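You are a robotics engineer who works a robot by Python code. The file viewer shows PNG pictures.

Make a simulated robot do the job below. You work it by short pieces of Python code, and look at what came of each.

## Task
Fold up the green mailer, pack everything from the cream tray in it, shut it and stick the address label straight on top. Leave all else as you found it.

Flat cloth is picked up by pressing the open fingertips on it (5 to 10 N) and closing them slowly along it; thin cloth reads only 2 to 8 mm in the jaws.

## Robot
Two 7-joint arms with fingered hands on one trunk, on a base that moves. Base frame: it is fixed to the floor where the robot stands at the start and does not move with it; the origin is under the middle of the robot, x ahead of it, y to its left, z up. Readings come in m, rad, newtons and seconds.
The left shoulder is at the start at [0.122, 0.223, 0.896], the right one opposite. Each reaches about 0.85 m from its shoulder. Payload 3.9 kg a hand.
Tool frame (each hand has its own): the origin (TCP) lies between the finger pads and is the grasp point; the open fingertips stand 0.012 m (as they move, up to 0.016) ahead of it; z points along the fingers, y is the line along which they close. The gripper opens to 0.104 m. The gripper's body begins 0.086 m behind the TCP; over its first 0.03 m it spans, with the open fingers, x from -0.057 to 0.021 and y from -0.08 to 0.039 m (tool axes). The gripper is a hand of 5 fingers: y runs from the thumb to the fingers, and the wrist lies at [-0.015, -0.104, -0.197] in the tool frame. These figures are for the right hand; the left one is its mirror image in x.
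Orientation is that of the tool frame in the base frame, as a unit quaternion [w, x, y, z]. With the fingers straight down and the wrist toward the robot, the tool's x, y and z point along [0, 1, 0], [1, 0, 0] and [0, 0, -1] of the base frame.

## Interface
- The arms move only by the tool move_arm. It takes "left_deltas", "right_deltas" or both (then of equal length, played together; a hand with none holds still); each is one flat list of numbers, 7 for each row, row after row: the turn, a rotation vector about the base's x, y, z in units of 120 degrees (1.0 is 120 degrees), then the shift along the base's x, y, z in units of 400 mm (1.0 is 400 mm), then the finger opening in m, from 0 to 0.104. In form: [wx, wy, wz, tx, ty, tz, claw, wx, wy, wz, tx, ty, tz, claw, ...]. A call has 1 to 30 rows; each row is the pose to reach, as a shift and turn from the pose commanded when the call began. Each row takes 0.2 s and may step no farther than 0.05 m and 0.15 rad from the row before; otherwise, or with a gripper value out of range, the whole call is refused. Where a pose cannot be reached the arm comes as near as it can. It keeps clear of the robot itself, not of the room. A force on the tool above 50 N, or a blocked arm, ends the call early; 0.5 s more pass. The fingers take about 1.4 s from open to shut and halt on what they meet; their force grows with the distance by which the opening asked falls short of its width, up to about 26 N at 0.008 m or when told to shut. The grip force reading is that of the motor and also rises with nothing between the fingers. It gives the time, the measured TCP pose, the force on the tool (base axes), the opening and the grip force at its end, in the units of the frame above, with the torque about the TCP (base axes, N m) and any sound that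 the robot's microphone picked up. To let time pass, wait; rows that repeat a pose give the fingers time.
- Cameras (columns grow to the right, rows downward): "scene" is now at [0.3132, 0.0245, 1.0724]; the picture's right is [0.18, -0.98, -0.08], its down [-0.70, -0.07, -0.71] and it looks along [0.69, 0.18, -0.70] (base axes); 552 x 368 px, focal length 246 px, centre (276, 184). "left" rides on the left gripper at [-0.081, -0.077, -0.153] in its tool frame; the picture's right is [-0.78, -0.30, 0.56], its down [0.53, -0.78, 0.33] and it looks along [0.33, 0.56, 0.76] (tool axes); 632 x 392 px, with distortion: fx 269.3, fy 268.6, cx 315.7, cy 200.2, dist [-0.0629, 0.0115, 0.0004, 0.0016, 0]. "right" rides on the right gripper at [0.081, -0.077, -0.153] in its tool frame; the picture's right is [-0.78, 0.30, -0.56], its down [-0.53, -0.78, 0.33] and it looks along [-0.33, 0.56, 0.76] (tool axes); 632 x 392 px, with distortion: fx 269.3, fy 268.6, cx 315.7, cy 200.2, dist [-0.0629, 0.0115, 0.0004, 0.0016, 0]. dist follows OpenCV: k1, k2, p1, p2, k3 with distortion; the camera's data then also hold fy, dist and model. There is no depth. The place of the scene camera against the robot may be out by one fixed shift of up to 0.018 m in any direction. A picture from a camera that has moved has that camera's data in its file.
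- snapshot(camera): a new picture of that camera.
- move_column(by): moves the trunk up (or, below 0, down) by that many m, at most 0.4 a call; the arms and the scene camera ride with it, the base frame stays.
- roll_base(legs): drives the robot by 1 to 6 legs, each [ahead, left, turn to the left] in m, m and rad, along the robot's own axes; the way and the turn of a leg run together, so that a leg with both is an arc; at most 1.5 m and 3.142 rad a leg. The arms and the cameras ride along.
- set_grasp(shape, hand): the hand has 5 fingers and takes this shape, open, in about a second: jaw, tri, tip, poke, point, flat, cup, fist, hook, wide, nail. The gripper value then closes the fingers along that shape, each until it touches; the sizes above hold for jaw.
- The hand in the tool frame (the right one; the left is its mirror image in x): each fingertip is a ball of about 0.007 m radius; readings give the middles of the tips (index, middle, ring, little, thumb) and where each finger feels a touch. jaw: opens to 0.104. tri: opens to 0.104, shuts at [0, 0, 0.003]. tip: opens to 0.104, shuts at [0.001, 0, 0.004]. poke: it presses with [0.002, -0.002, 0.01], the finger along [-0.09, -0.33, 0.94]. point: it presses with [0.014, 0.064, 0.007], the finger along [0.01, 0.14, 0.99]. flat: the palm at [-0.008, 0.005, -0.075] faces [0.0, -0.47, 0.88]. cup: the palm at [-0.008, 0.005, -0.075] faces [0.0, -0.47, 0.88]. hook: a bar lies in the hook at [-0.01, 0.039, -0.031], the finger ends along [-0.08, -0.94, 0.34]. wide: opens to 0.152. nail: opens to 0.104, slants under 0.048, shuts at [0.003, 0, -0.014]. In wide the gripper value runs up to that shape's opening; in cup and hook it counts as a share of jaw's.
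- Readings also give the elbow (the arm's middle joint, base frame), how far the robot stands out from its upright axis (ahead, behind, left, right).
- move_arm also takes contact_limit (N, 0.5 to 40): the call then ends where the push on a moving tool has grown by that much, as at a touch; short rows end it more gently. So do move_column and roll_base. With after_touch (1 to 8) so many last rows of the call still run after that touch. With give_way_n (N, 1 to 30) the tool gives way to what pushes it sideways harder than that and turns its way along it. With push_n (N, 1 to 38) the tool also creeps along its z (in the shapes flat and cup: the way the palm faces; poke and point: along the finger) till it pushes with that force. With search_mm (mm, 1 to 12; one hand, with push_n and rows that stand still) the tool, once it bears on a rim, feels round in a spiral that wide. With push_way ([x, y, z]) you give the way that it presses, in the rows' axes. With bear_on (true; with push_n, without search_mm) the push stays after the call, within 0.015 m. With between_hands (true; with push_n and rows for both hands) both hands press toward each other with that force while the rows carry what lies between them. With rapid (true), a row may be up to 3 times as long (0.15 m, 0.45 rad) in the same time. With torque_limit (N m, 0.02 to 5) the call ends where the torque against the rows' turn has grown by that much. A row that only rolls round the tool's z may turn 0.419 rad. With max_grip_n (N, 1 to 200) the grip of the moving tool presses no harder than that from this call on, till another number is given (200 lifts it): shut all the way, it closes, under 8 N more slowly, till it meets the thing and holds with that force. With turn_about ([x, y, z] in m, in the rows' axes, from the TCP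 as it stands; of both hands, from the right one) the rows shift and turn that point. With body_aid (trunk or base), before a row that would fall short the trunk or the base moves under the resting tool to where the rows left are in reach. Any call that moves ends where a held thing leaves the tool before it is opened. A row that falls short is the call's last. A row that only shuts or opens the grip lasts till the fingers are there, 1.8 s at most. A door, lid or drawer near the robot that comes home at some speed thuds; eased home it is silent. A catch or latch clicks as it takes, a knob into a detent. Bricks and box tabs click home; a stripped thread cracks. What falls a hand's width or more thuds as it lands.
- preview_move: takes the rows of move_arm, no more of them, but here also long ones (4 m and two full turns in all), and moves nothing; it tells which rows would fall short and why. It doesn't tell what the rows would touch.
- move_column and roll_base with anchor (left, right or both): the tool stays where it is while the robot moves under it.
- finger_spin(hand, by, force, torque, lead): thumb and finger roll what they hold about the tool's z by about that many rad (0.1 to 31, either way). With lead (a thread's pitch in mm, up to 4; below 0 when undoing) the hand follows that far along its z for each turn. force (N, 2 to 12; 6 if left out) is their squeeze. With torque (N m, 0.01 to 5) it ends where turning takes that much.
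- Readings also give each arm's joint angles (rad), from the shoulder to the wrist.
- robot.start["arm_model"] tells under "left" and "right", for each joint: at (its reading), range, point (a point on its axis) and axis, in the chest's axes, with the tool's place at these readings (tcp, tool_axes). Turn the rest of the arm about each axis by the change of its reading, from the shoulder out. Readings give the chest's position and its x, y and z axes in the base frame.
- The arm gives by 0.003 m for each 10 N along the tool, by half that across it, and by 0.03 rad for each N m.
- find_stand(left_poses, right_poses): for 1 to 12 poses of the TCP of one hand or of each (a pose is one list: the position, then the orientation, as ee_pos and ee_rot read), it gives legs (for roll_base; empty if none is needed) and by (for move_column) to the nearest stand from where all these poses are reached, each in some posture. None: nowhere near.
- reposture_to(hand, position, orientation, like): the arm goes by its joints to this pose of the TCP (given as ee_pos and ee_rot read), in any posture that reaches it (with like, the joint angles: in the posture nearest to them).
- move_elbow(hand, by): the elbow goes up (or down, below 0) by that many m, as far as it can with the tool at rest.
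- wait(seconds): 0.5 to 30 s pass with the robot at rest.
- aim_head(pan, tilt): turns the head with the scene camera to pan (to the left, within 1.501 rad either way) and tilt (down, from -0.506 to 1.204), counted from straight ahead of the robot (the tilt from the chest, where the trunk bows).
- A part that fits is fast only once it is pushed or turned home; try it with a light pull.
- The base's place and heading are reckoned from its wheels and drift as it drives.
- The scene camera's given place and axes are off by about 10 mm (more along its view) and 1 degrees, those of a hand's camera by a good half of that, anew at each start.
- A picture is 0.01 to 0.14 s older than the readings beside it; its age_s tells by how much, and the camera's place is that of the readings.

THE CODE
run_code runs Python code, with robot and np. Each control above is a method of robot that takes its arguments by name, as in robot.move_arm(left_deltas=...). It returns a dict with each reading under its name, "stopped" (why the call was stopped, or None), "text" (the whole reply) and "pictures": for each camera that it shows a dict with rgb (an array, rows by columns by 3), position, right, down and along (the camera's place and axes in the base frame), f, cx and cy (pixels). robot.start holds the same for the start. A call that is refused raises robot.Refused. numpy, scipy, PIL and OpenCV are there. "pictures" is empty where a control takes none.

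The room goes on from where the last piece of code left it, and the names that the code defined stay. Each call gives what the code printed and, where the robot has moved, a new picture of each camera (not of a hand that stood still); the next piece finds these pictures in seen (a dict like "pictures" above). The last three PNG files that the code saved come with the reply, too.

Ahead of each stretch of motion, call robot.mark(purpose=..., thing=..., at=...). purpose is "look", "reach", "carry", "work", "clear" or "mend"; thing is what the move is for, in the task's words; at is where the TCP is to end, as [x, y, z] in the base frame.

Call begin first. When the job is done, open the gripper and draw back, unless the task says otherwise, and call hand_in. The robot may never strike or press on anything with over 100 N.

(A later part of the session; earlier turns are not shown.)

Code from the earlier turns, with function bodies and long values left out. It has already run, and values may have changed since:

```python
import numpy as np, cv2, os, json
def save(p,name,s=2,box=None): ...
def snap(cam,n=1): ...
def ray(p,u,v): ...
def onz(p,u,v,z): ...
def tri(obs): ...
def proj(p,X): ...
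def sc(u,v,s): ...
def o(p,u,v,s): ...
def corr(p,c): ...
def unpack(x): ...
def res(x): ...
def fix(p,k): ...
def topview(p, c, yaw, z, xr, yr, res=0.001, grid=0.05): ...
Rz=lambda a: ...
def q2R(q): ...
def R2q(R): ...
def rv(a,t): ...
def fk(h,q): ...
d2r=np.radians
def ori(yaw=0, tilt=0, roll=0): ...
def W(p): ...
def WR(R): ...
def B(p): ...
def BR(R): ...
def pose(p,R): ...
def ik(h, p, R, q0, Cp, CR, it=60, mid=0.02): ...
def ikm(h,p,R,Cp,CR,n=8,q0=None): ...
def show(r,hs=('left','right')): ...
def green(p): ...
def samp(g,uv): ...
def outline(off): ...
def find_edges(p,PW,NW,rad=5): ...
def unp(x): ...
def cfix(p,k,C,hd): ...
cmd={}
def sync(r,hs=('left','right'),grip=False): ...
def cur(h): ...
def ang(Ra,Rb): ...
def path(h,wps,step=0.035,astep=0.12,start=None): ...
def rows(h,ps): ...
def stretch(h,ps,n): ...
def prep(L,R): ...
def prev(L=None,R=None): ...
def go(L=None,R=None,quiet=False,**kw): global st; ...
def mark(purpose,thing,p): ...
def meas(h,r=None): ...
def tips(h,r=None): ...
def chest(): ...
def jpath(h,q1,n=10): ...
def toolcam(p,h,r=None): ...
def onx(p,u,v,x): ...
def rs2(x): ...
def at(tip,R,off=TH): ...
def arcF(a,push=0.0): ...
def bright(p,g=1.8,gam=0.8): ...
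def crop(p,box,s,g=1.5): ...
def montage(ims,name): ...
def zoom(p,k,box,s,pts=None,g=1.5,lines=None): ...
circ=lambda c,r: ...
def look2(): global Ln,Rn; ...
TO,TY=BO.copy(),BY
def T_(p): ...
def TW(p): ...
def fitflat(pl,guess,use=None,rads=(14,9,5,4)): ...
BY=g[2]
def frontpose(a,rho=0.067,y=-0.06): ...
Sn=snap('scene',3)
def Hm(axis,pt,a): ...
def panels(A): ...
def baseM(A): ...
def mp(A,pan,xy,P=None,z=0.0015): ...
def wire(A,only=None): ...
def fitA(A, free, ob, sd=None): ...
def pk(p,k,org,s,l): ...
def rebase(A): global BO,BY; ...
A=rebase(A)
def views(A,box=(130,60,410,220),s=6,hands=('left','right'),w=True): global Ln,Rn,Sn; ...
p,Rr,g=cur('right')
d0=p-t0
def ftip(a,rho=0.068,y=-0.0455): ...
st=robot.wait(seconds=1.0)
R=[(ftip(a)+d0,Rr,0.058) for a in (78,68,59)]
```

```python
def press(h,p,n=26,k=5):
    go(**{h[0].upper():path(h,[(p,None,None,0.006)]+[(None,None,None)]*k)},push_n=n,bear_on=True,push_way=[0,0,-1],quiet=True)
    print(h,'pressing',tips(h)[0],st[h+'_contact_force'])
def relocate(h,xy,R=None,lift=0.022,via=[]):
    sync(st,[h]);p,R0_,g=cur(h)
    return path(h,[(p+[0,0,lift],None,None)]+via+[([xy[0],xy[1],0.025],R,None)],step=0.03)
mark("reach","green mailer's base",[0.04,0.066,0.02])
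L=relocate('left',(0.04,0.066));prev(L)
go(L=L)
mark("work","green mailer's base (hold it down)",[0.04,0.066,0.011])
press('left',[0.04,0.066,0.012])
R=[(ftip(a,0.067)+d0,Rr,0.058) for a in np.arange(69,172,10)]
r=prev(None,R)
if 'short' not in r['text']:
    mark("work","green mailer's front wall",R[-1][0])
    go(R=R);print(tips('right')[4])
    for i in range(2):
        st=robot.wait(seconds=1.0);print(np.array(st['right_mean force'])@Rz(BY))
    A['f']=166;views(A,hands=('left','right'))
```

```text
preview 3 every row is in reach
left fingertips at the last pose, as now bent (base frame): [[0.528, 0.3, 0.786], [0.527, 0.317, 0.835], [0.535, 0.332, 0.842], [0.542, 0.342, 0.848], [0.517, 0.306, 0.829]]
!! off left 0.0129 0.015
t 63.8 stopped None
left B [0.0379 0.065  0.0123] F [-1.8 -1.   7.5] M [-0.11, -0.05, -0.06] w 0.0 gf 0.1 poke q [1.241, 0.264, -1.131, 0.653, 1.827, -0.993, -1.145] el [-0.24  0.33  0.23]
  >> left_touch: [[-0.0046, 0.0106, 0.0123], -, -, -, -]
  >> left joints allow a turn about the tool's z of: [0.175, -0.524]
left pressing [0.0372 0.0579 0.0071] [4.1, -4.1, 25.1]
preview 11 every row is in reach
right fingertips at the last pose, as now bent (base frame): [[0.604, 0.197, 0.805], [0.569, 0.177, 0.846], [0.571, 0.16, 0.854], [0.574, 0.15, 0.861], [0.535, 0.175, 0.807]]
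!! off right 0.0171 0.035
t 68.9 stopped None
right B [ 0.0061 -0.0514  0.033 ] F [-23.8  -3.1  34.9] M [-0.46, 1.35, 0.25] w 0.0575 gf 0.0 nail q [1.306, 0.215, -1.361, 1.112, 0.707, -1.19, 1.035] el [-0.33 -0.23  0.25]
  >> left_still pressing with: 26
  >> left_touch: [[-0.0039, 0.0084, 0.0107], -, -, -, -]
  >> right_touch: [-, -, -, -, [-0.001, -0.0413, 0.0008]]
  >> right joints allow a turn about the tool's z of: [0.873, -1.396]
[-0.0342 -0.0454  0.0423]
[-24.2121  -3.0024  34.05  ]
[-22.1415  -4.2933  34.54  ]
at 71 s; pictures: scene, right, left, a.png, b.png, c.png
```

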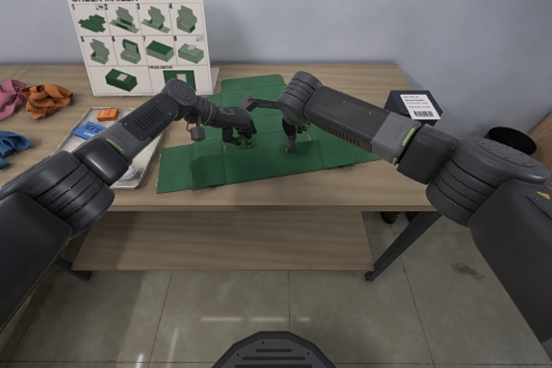

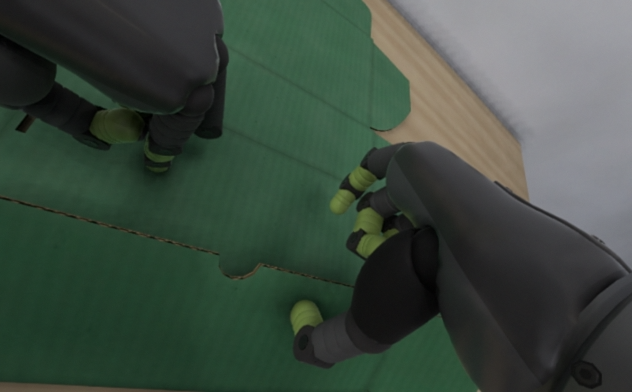

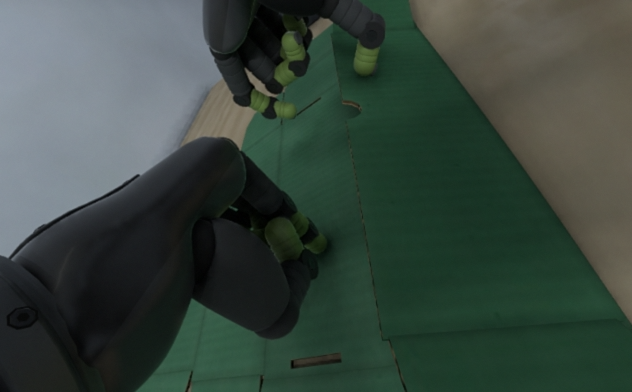

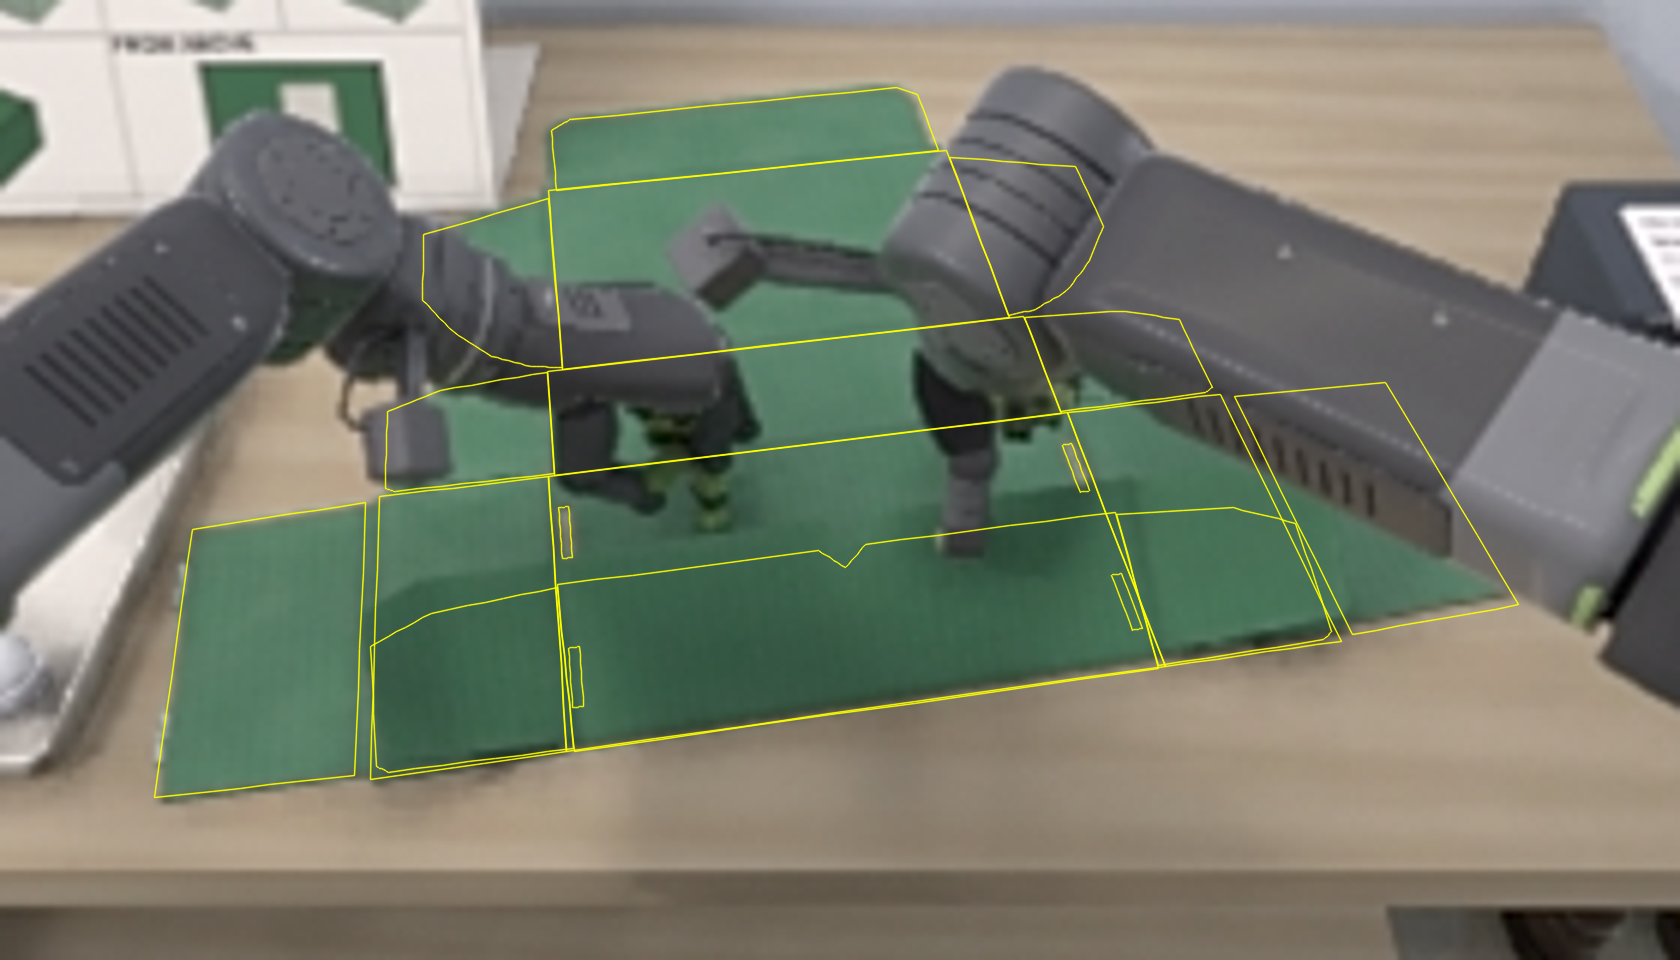

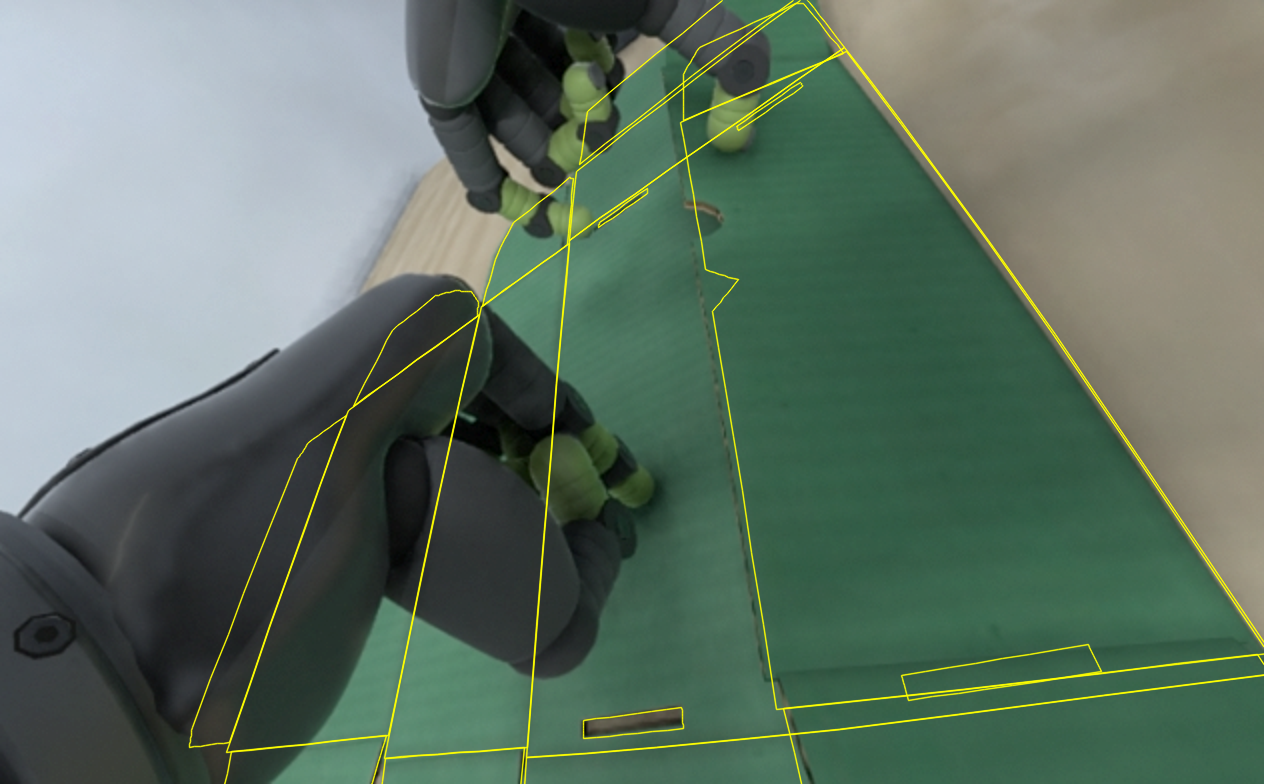

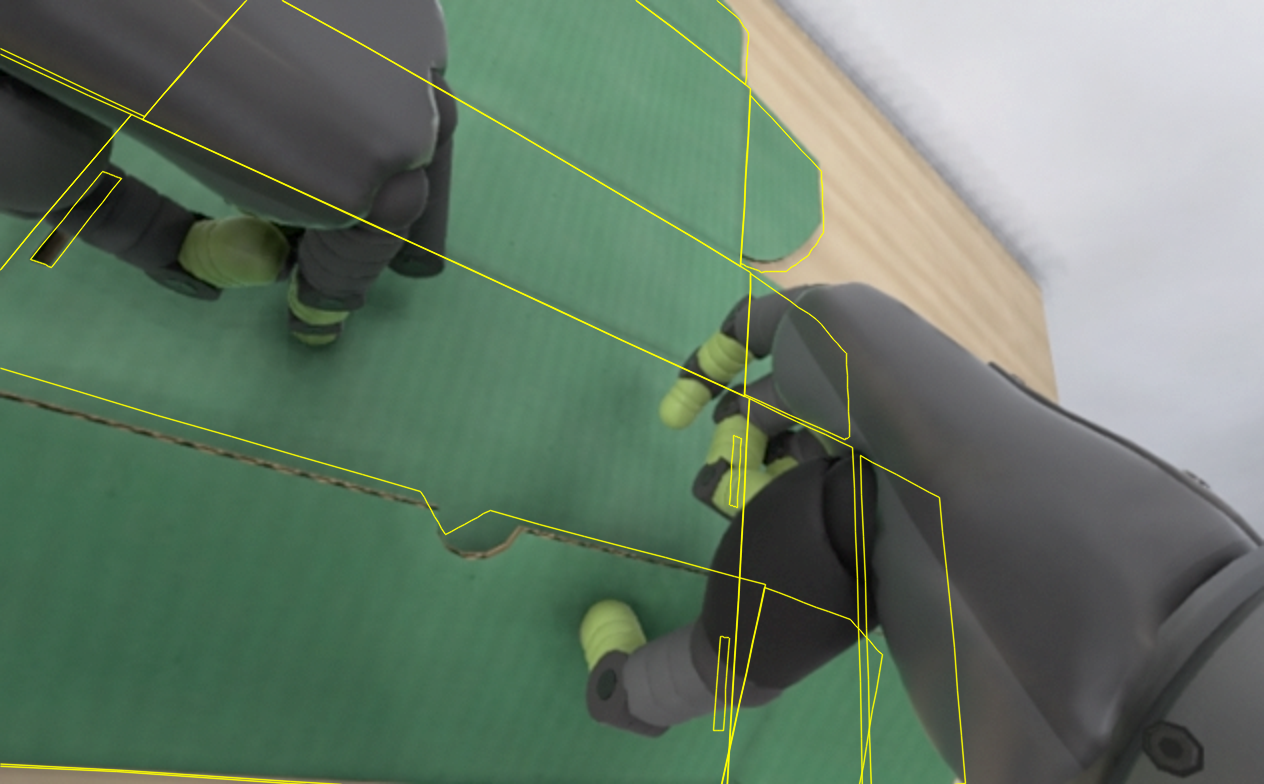

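```python
R=[(ftip(a,0.067)+d0,Rr,0.058) for a in (150,135,120,105,90)]
mark("clear","green mailer's front wall",R[-1][0])
go(R=R+[R[-1]]*3);print(tips('right')[4],np.array(st['right_mean force'])@Rz(BY))
A['f']=87;views(A,hands=('right',))
```

```text
t 73.8 stopped None
right B [-0.0606 -0.0538  0.0612] F [-0.6 -0.6  0. ] M [0.0, -0.02, 0.02] w 0.0577 gf 0.1 nail q [1.297, 0.396, -1.375, 1.562, 0.644, -1.389, 1.236] el [-0.35 -0.28  0.25]
  >> left_mean force: [-1.05, -3.5, 27.43]
  >> left_still pressing with: 26
  >> left_touch: [[-0.0041, 0.0074, 0.0109], -, -, -, -]
  >> right_mean force: [-0.35, -0.11, -0.01]
  >> right_touch: [-, -, -, -, [0.0018, -0.0299, -0.008]]
  >> right joints allow a turn about the tool's z of: [1.745, -2.094]
[-0.097  -0.0447  0.0683] [-0.3556  0.0904 -0.01  ]
at 74 s; pictures: scene, right, a.png, c.png
```

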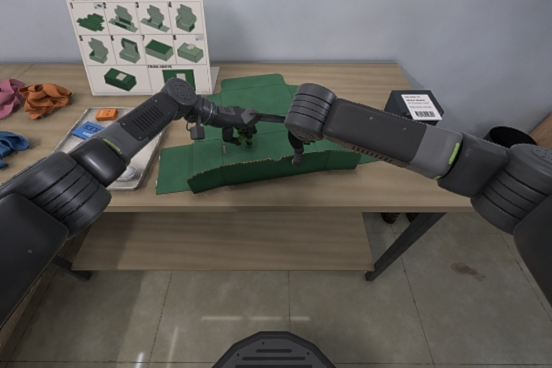

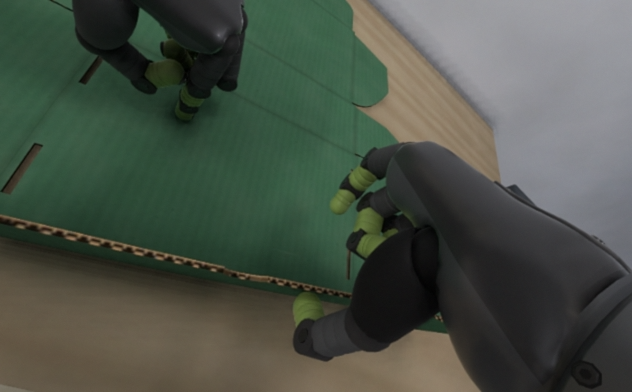

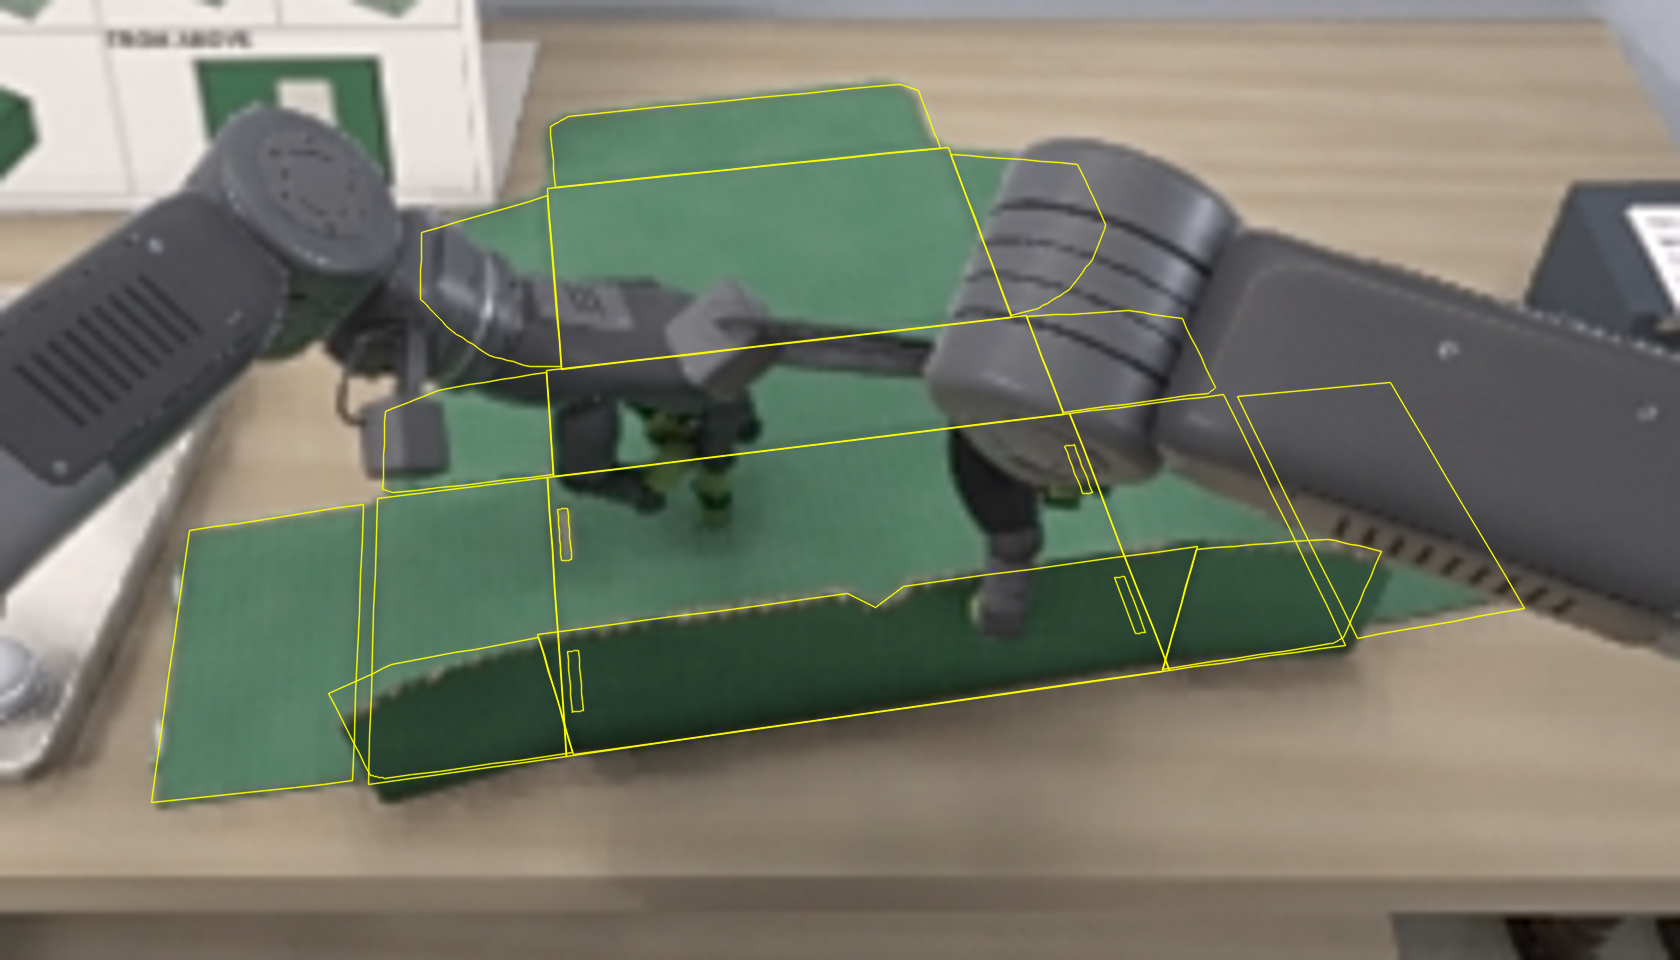

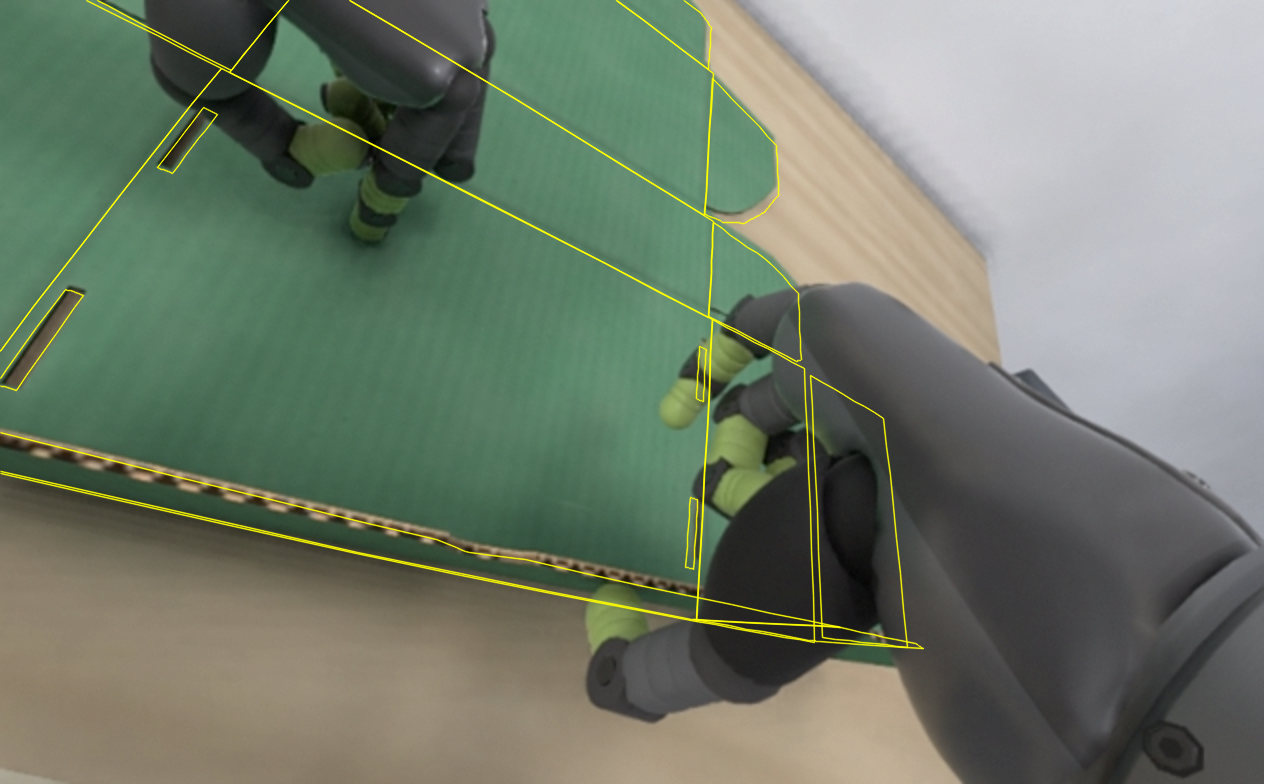

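```python
def T2B(p): return B(TW(p))
def unload(h,c=0.00065):
    # commanded pose lies below the measured one while the hand bears on something
    sync(st,[h]);cmd[h][0]=cmd[h][0]-np.array([0,0,c*max(0,st[h+'_contact_force'][2])])
unload('left');pl,Rl,gl=cur('left')
mark("clear","green mailer's base",[0.0,0.08,0.06])
L=path('left',[([pl[0],pl[1],0.025],None,None),([0.0,0.08,0.06],None,None)],step=0.02)
go(L=L)
p,Rr,g=cur('right')
mark("reach","green mailer's front wall",[-0.094,-0.047,0.052])
go(R=path('right',[([-0.094,-0.047,0.052],None,0.004,0.008),(None,None,0.0)]),max_grip_n=10)
p,Rr,g=cur('right');tgt=T2B(T_(W(p))+[-0.138,0,0])
R=path('right',[(tgt,None,0.0,0.014)]);r=prev(None,R)
if 'short' not in r['text']:
    mark("carry","green mailer (to the table's edge)",tgt)
    go(R=R)
    views(None,box=(110,80,430,260),s=5,hands=())
```

```text
!! off left 0.006 0.024
t 75.3 stopped None
left B [0.0001 0.086  0.0594] F [ 0.6 -0.3  0.1] M [0.03, 0.0, -0.02] w 0.0 gf 0.1 poke q [1.225, 0.496, -1.143, 1.122, 1.721, -0.977, -0.833] el [-0.25  0.41  0.24]
  >> left joints allow a turn about the tool's z of: [0.698, -3.142]
t 79.3 stopped None
right B [-0.0943 -0.0455  0.0511] F [ 0.5  0.  -0.3] M [0.07, -0.03, 0.03] w 0.0005 gf 10.5 nail q [1.271, 0.442, -1.407, 1.716, 0.607, -1.449, 1.332] el [-0.36 -0.29  0.24]
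  >> right_touch: [[0.0, -0.0022, -0.0101], -, -, -, [0.0038, -0.0068, -0.0164]]
  >> right joints allow a turn about the tool's z of: [2.269, -2.618]
preview 10 every row is in reach
right fingertips at the last pose, as now bent (base frame): [[0.35, 0.092, 0.847], [0.348, 0.078, 0.892], [0.35, 0.062, 0.898], [0.354, 0.05, 0.904], [0.334, 0.085, 0.848]]
t 81.7 stopped None
right B [-0.2299 -0.0219  0.0513] F [ 1.4 -0.2 -0.4] M [-0.01, -0.05, 0.03] w 0.0004 gf 9.5 nail q [1.18, 0.515, -1.473, 2.196, 0.506, -1.749, 1.604] el [-0.39 -0.31  0.22]
  >> right_touch: [[0.0001, -0.0025, -0.0091], -, -, -, [0.003, -0.0069, -0.0159]]
  >> right joints allow a turn about the tool's z of: [1.222, -4.538]
at 82 s; pictures: scene, right, left, a.png
```

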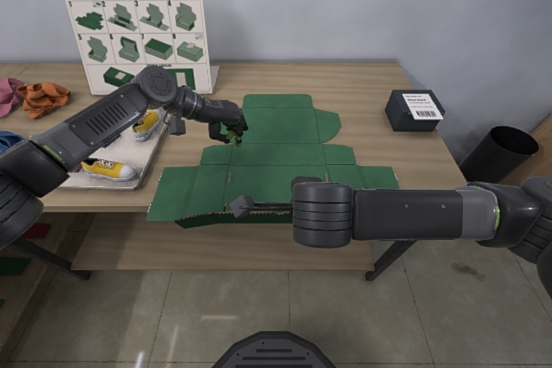

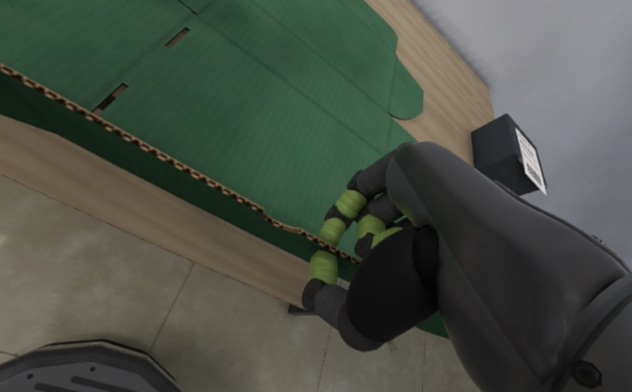

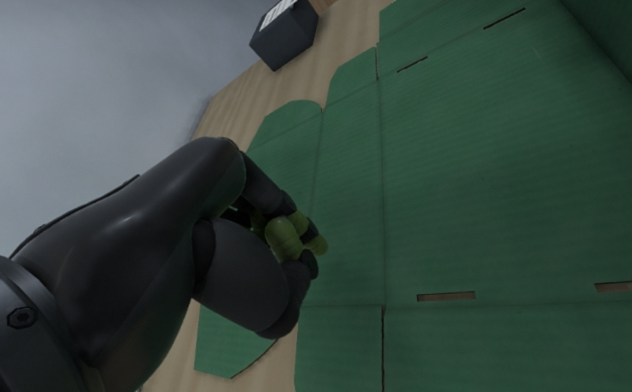

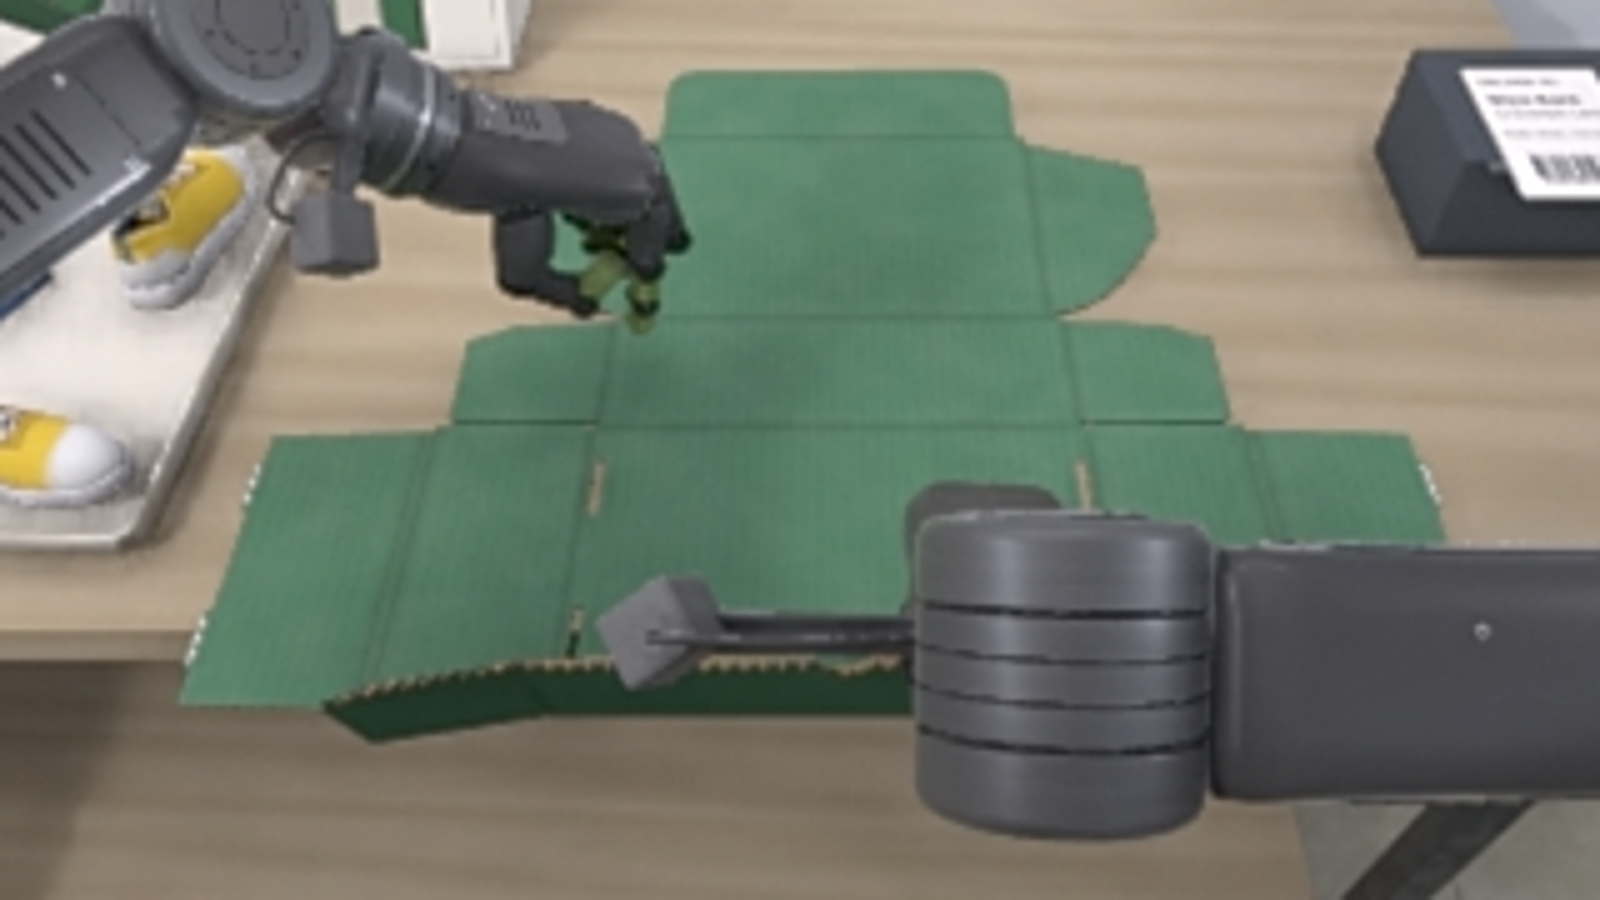

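```python
Sq=fix(Sn,'scene');c0=TW([-0.18,-0.005,0])
g=fitflat([Sq],[c0[0],c0[1],TY],use=lambda p,i:i>=3,rads=(9,6,4,4))
BO=np.r_[g[:2],TO[2]];BY=g[2]
print('table edge in B',B(onz(Sq,110+100/5,80+630/5,TO[2])),B(onz(Sq,470,206.3,TO[2])),'chest',B(st['chest position']))
print('dispenser',B(onz(Sq,110+1418/5,80+255/5,TO[2])),'tray',B(onz(Sq,110+130/5,80+546/5,TO[2]+0.01)))
# flat hand: fingers along FD, palm normal FN (tool axes)
FD=np.array([0,0.88,0.47]);FD/=np.linalg.norm(FD);FN=np.array([0,-FD[2],FD[1]])
def flat_ori(yaw,slope,roll=0):
    R=ori(yaw,62-slope);return rv(R@FD,d2r(roll))@R
FT=np.array([0.014,0.106,-0.02])
Cp,CR=chest()
for fw in(0.05,0.08,0.11):
    C2=Cp+Rz(BY)@[fw,0,0]
    for tip,R in[([0.14,-0.24,0.012],flat_ori(75,18)),([0.15,-0.11,0.012],flat_ori(75,18)),([0.15,-0.11,0.012],flat_ori(85,18)),([0.095,-0.11,0.07],flat_ori(80,15)),([0.04,-0.11,0.05],flat_ori(85,15))]:
        o_=ikm('right',W(at(tip,R,FT)),WR(R),C2,CR,3,np.array([1.2,0.5,-1.3,1.2,1.2,-1.2,0.]))
        print(fw,tip,[(round(float(mg),2),q.round(1),B(el).round(2)) for mg,q,el in o_[:2]])
```

```text
fit [95] 0.15 T [-0.18   -0.0138  0.    ] 0.32
table edge in B [-0.0401  0.3565  0.    ] [-0.0428 -0.4587  0.    ] chest [-0.5054  0.0138  0.3529]
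dispenser [ 0.2252 -0.3525  0.    ] tray [0.0023 0.3518 0.01  ]
0.05 [0.14, -0.24, 0.012] []
0.05 [0.15, -0.11, 0.012] []
0.05 [0.15, -0.11, 0.012] []
0.05 [0.095, -0.11, 0.07] [(0.62, array([ 1. ,  0.6, -1.4,  0.7, -0.2,  1.3,  1.1]), array([-0.19, -0.38,  0.19])), (0.42, array([ 0.8,  0.3, -0.1,  0.7,  1.8, -1.6, -1.8]), array([-0.21, -0.32,  0.12]))]
0.05 [0.04, -0.11, 0.05] [(0.68, array([ 1. ,  0.7, -1.4,  0.8, -0.2,  1.3,  1. ]), array([-0.21, -0.4 ,  0.18])), (0.65, array([ 0.8,  0.7, -1.1,  0.8, -0.4,  1.4,  1.1]), array([-0.22, -0.39,  0.16]))]
0.08 [0.14, -0.24, 0.012] []
0.08 [0.15, -0.11, 0.012] [(0.09, array([ 1. ,  0.3, -1. ,  0.1, -0.6,  1.5,  1. ]), array([-0.13, -0.3 ,  0.17])), (0.09, array([ 1. ,  0.3,  0. ,  0.1,  1.6, -1.5, -2.1]), array([-0.13, -0.3 ,  0.17]))]
0.08 [0.15, -0.11, 0.012] []
0.08 [0.095, -0.11, 0.07] [(0.45, array([ 0.6,  0.4, -0.1,  0.9,  1.8, -1.6, -1.7]), array([-0.22, -0.33,  0.1 ])), (0.41, array([ 0.6,  0.3,  0. ,  0.9,  1.7, -1.6, -1.7]), array([-0.21, -0.32,  0.09]))]
0.08 [0.04, -0.11, 0.05] [(0.42, array([ 0.5,  0.4, -0.1,  1. ,  1.9, -1.6, -1.7]), array([-0.25, -0.34,  0.08])), (0.41, array([ 0.5,  0.4, -0.1,  1. ,  1.9, -1.6, -1.7]), array([-0.25, -0.34,  0.08]))]
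0.11 [0.14, -0.24, 0.012] []
0.11 [0.15, -0.11, 0.012] [(0.51, array([ 0.7,  0.3, -0.1,  0.6,  1.7, -1.5, -1.9]), array([-0.17, -0.31,  0.1 ])), (0.51, array([ 0.7,  0.3, -0. ,  0.6,  1.7, -1.5, -1.9]), array([-0.17, -0.31,  0.1 ]))]
0.11 [0.15, -0.11, 0.012] []
0.11 [0.095, -0.11, 0.07] [(0.84, array([ 0.7,  0.8, -1. ,  1.1, -0.4,  1.2,  1.2]), array([-0.2 , -0.43,  0.17])), (0.48, array([ 0.5,  0.4, -0.1,  1.1,  1.9, -1.5, -1.6]), array([-0.22, -0.34,  0.08]))]
0.11 [0.04, -0.11, 0.05] [(0.84, array([ 0.8,  0.9, -1.4,  1.1, -0.2,  1.2,  1. ]), array([-0.2 , -0.45,  0.19])), (0.44, array([ 0.4,  0.4, -0.1,  1.1,  1.9, -1.6, -1.7]), array([-0.25, -0.35,  0.07]))]
at 82 s; pictures: none, as the robot has not moved
```

```python
p,Rr,g=cur('right');print(p)
R=path('right',[(p+[0.0,0,0.004],None,0.035,0.002),(p+[0.005,0,0.05],None,0.05),([-0.03,-0.15,0.14],ori(35,12),0.08),([0.0,-0.24,0.14],ori(65,25),0.104)])
r=prev(None,R)
if 'short' not in r['text']:
    mark("clear","green mailer's front wall",R[-1][0])
    go(R=R,max_grip_n=200)
    mark("reach","green mailer's back wall",R[-1][0])
    st=robot.set_grasp(shape='flat',hand='right');show(st,['right']);print(st['right_fingertips'])
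    views(None,box=(110,60,500,260),s=4,hands=('right',))
```

```text
[-0.0959 -0.0409  0.052 ]
preview 15 every row is in reach
right fingertips at the last pose, as now bent (base frame): [[0.506, -0.065, 0.936], [0.517, -0.09, 0.974], [0.533, -0.096, 0.98], [0.545, -0.099, 0.983], [0.506, -0.08, 0.93]]
t 85.9 stopped None
right B [-0.0001 -0.2395  0.1375] F [ 0.4 -0.1 -0.1] M [-0.01, -0.02, 0.0] w 0.0929 gf 0.1 nail q [1.122, 1.222, -1.138, 1.663, 2.32, -0.813, -1.127] el [-0.35 -0.51  0.29]
  >> right joints allow a turn about the tool's z of: [0.524, -2.443]
t 86.9 stopped None
right B [-0.0002 -0.2395  0.1375] F [ 0.2  0.6 -0.8] M [0.01, 0.02, 0.0] w 0.0001 gf 0.1 flat q [1.122, 1.222, -1.138, 1.663, 2.32, -0.813, -1.127] el [-0.35 -0.51  0.29]
[[0.0108, 0.0912, -0.0181], [-0.011, 0.1031, -0.0167], [-0.0326, 0.0924, -0.0182], [-0.0562, 0.0692, -0.029], [0.0483, 0.0509, -0.0446]]
at 87 s; pictures: scene, right, a.png, c.png
```

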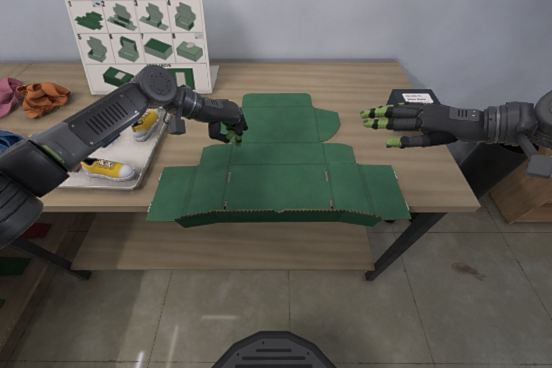

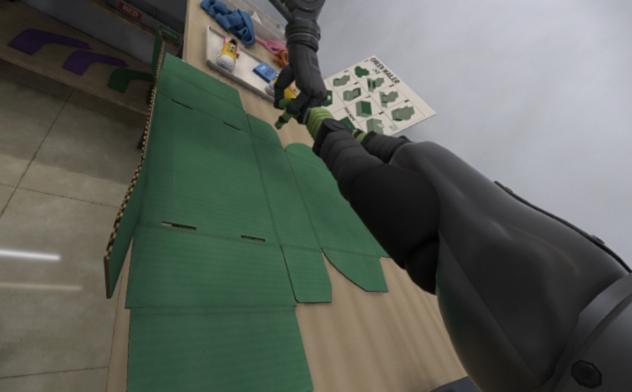

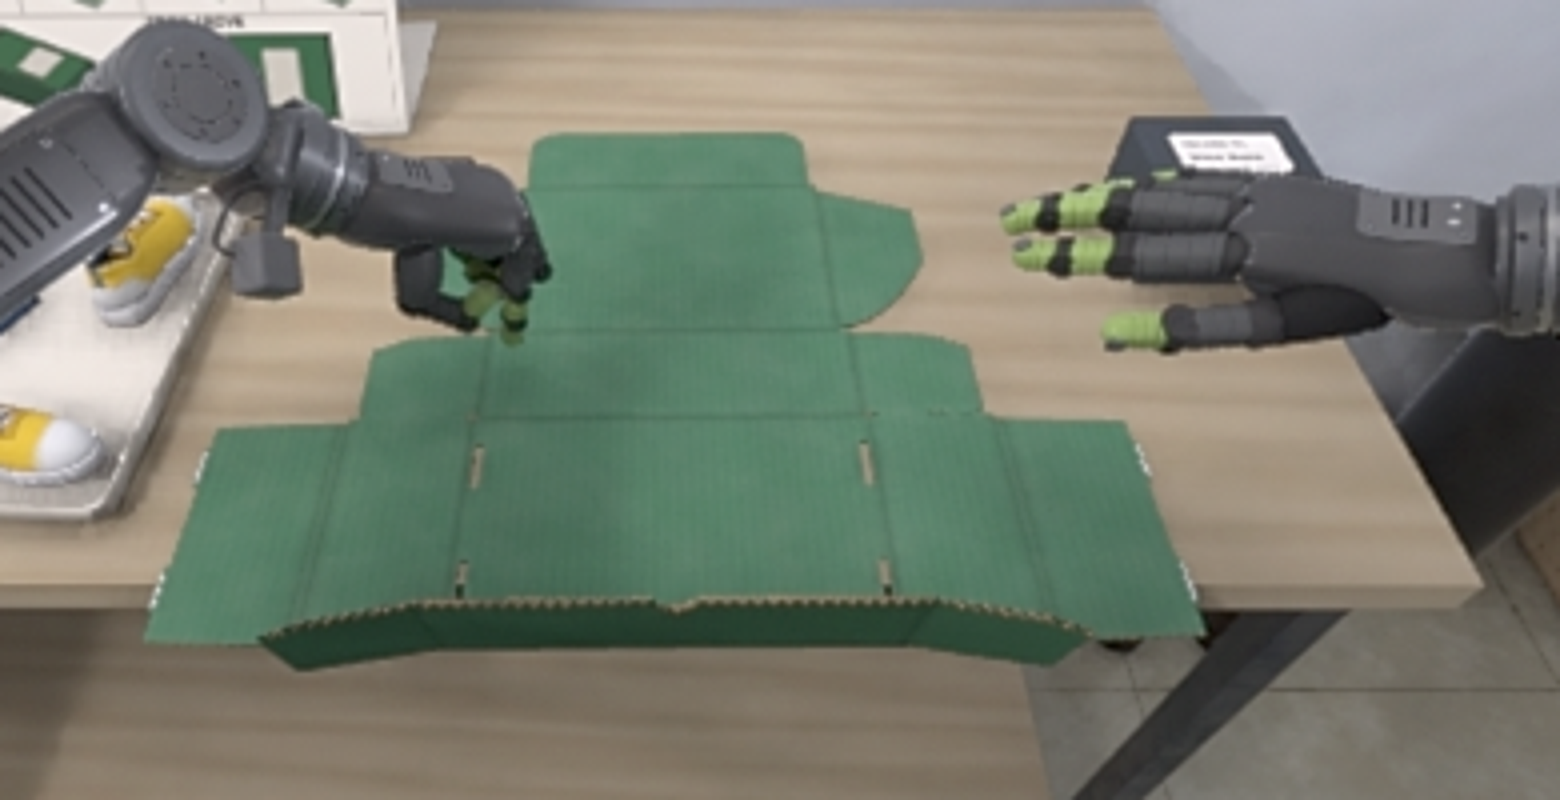

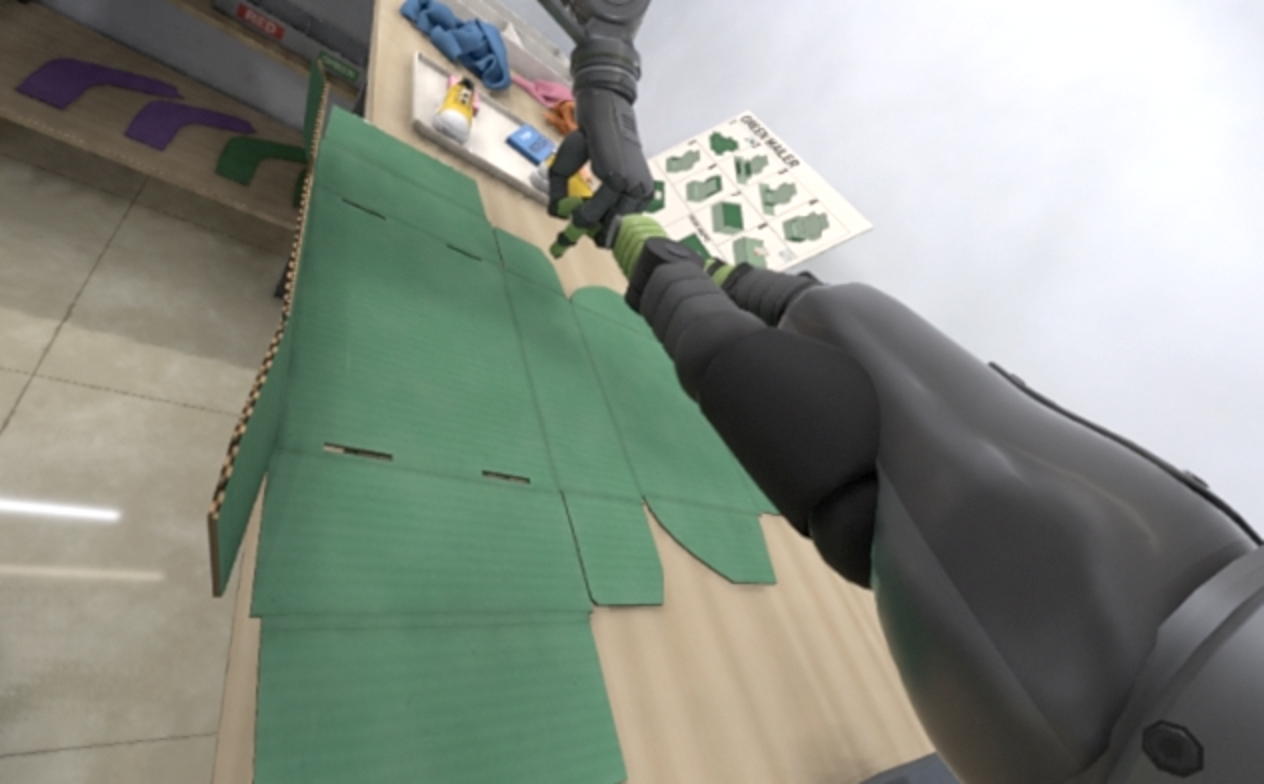

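```python
st=robot.wait(seconds=0.5);print(st['right_fingertips'])
MT=np.array(st['right_fingertips'][1])
def frame(D,Np):
    D=D/np.linalg.norm(D);Np=Np-D*(Np@D);Np/=np.linalg.norm(Np)
    return np.stack([np.cross(D,Np),D,Np],1)@np.stack([np.cross(FD,FN),FD,FN],1).T
def backpose(th,s,gam,yt,rho=0.066,h=None):
    t=d2r(th);u=np.array([np.cos(t),0,np.sin(t)]);m=np.array([-np.sin(t),0,np.cos(t)]);Y=np.array([0,1.,0])
    D=(Y*np.cos(d2r(gam))-u*np.sin(d2r(gam)))*np.cos(d2r(s))-m*np.sin(d2r(s));R=frame(D,m)
    dep=0.0095+max(0,(yt+0.13)*np.tan(d2r(s)))
    tip=np.array([0.087,yt,0.001])+rho*u-dep*m
    if h is not None: tip[2]=h
    return at(tip,R,MT),R,0.104
def caps_flat():
    c=[((x0,0.018,-0.063),t,0.0085) for x0,t in zip((.008,-.011,-.029,-.046),st['right_fingertips'][:4])]
    c+=[((.015,-.035,-.1),st['right_fingertips'][4],0.011),((.003,.005,-.078),(.0,-.045,-.118),.016),((-.041,.005,-.078),(-.035,-.045,-.118),.016)]
    return c
COMMON=[((-.015,-.055,-.131),(-.015,-.075,-.158),.033),((-.015,-.104,-.197),(-.015,-.104,-.197),.052),((.081,-.08,-.158),(.084,-.086,-.166),.022)]
def spheres(p,R,caps,h='right'):
    o=[]
    for a,b,r_ in caps:
        for t in np.linspace(0,1,6):
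            q=np.array(a)*(1-t)+np.array(b)*t
            if h=='left':q=q*[-1,1,1]
            o.append(np.r_[p+R@q,r_])
    return np.array(o)
def boxdist(S_,lo,hi):
    Pw=(S_[:,:3]@Rz(BY).T+BO-TO)@Rz(TY);d=np.linalg.norm(np.maximum(0,np.maximum(np.array(lo)-Pw,Pw-np.array(hi))),axis=1)-S_[:,3];return d.min(),int(d.argmin())//6
OBS={'table':((-.222,-.49,-.04),(.45,1,0)),'disp':((.04,-.485,0),(.16,-.36,.076)),'label':((.005,-.46,.07),(.125,-.378,.077)),'tray':((-.175,.333,0),(.165,.63,.022)),'shoes':((-.15,.36,0),(.14,.52,.07)),'sign':((.22,.21,0),(.42,.65,.33))}
def clear(p,R,caps,h='right'):
    S_=spheres(p,R,caps+COMMON,h);return {k:(round(boxdist(S_,*v)[0],3),boxdist(S_,*v)[1]) for k,v in OBS.items() if boxdist(S_,*v)[0]<0.025}
BP=[backpose(0,38,-8,-0.228,0.062,h=0.0095),backpose(0,33,-8,-0.17,0.064,h=0.0095),backpose(0,30,-8,-0.108,h=0.0095),backpose(30,24,-6,-0.105),backpose(60,10,0,-0.10),backpose(90,0,10,-0.10),backpose(105,-3,10,-0.09),backpose(125,-5,10,-0.09),backpose(143,-8,10,-0.09)]
for p,R,g in BP: print(p.round(3),'wrist',(p+R@[-.015,-.104,-.197]).round(2),clear(p,R,caps_flat()))
LP=[([-0.068,0.02,0.005],ori(-88,10)),([-0.01,0.0,0.01],ori(-55,12)),([0.02,0.263,0.01],ori(-75,10))]
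def stand(fw,lat,turn):
    Cp,CR=chest();return Cp+Rz(BY)@[fw,lat,0],Rz(d2r(turn))@CR
for fw,lat,turn in[(0.12,0,0),(0.15,0,0),(0.15,-0.05,0),(0.12,-0.05,12),(0.14,-0.08,12),(0.17,-0.05,0)]:
    C2,R2=stand(fw,lat,turn);q=np.array(st['right_joint angles']);out=[]
    for p,R,g in BP[::-1]:
        q,e,er,mg,el=ik('right',W(p),WR(R),q,C2,R2,40);out.append('%.2f'%mg if e<.003 and er<.02 else 'X%.2f'%e)
    o2=[]
    for p,R in LP:
        q2,e,er,mg,el=ik('left',W(p),WR(R),st['left_joint angles'],C2,R2,40);o2.append('%.2f'%mg if e<.003 and er<.02 else 'X%.2f'%e)
    print(fw,lat,turn,out[::-1],q.round(2),o2)
```

```text
[[0.0117, 0.0936, -0.0202], [-0.011, 0.1054, -0.0206], [-0.0329, 0.097, -0.0237], [-0.0546, 0.0748, -0.0369], [0.0412, 0.0558, -0.0464]]
[ 0.157 -0.253  0.114] wrist [ 0.11 -0.47  0.13] {'table': (np.float64(0.001), 1), 'label': (np.float64(0.022), 4)}
[ 0.157 -0.204  0.112] wrist [ 0.11 -0.42  0.11] {'table': (np.float64(0.001), 1), 'disp': (np.float64(0.008), 9), 'label': (np.float64(0.006), 9)}
[ 0.159 -0.147  0.11 ] wrist [ 0.11 -0.37  0.09] {'table': (np.float64(0.001), 1), 'disp': (np.float64(-0.002), 9), 'label': (np.float64(0.006), 9)}
[ 0.112 -0.154  0.102] wrist [ 0.1  -0.37  0.05] {'table': (np.float64(-0.003), 3), 'disp': (np.float64(0.022), 9), 'label': (np.float64(0.012), 9)}
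[ 0.068 -0.17   0.101] wrist [ 0.14 -0.37  0.04] {'table': (np.float64(-0.009), 8), 'label': (np.float64(-0.0), 8)}
[ 0.029 -0.18   0.092] wrist [ 0.15 -0.36  0.11] {'table': (np.float64(0.022), 3), 'disp': (np.float64(0.021), 8), 'label': (np.float64(-0.008), 8)}
[ 0.011 -0.173  0.076] wrist [ 0.14 -0.35  0.13] {'table': (np.float64(0.024), 3), 'label': (np.float64(0.017), 8)}
[-0.008 -0.176  0.047] wrist [ 0.1  -0.35  0.14] {'table': (np.float64(0.023), 3)}
[-0.015 -0.179  0.02 ] wrist [ 0.06 -0.34  0.15] {'table': (np.float64(0.021), 3)}
0.12 0 0 ['0.37', '0.42', '0.51', '0.39', '0.09', '0.12', '0.23', '0.40', '0.65'] [ 0.66  0.63 -0.16  1.01  1.95 -1.64  1.59] ['0.41', '0.37', '0.70']
0.15 0 0 ['0.40', '0.46', '0.54', '0.42', '0.15', '0.17', '0.27', '0.45', '0.72'] [ 0.53  0.67 -0.11  1.17  1.99 -1.61  1.63] ['0.31', '0.28', '0.59']
0.15 -0.05 0 ['0.49', '0.55', '0.63', '0.51', '0.24', '0.25', '0.35', '0.53', '0.78'] [ 0.49  0.61 -0.12  1.3   1.94 -1.51  1.71] ['0.28', '0.23', '0.69']
0.12 -0.05 12 ['0.48', '0.54', '0.62', '0.50', '0.24', '0.26', '0.35', '0.55', '0.69'] [ 0.27  0.7   0.17  1.34  1.97 -1.52  1.71] ['0.54', '0.48', '0.81']
0.14 -0.08 12 ['0.56', '0.61', '0.69', '0.57', '0.31', '0.33', '0.43', '0.65', '0.64'] [ 0.19  0.67  0.18  1.49  1.95 -1.45  1.77] ['0.46', '0.39', '0.78']
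0.17 -0.05 0 ['0.51', '0.57', '0.65', '0.53', '0.27', '0.28', '0.38', '0.56', '0.71'] [ 0.41  0.63 -0.09  1.39  1.96 -1.49  1.73] ['0.22', '0.17', '0.63']
at 87 s; pictures: scene
```

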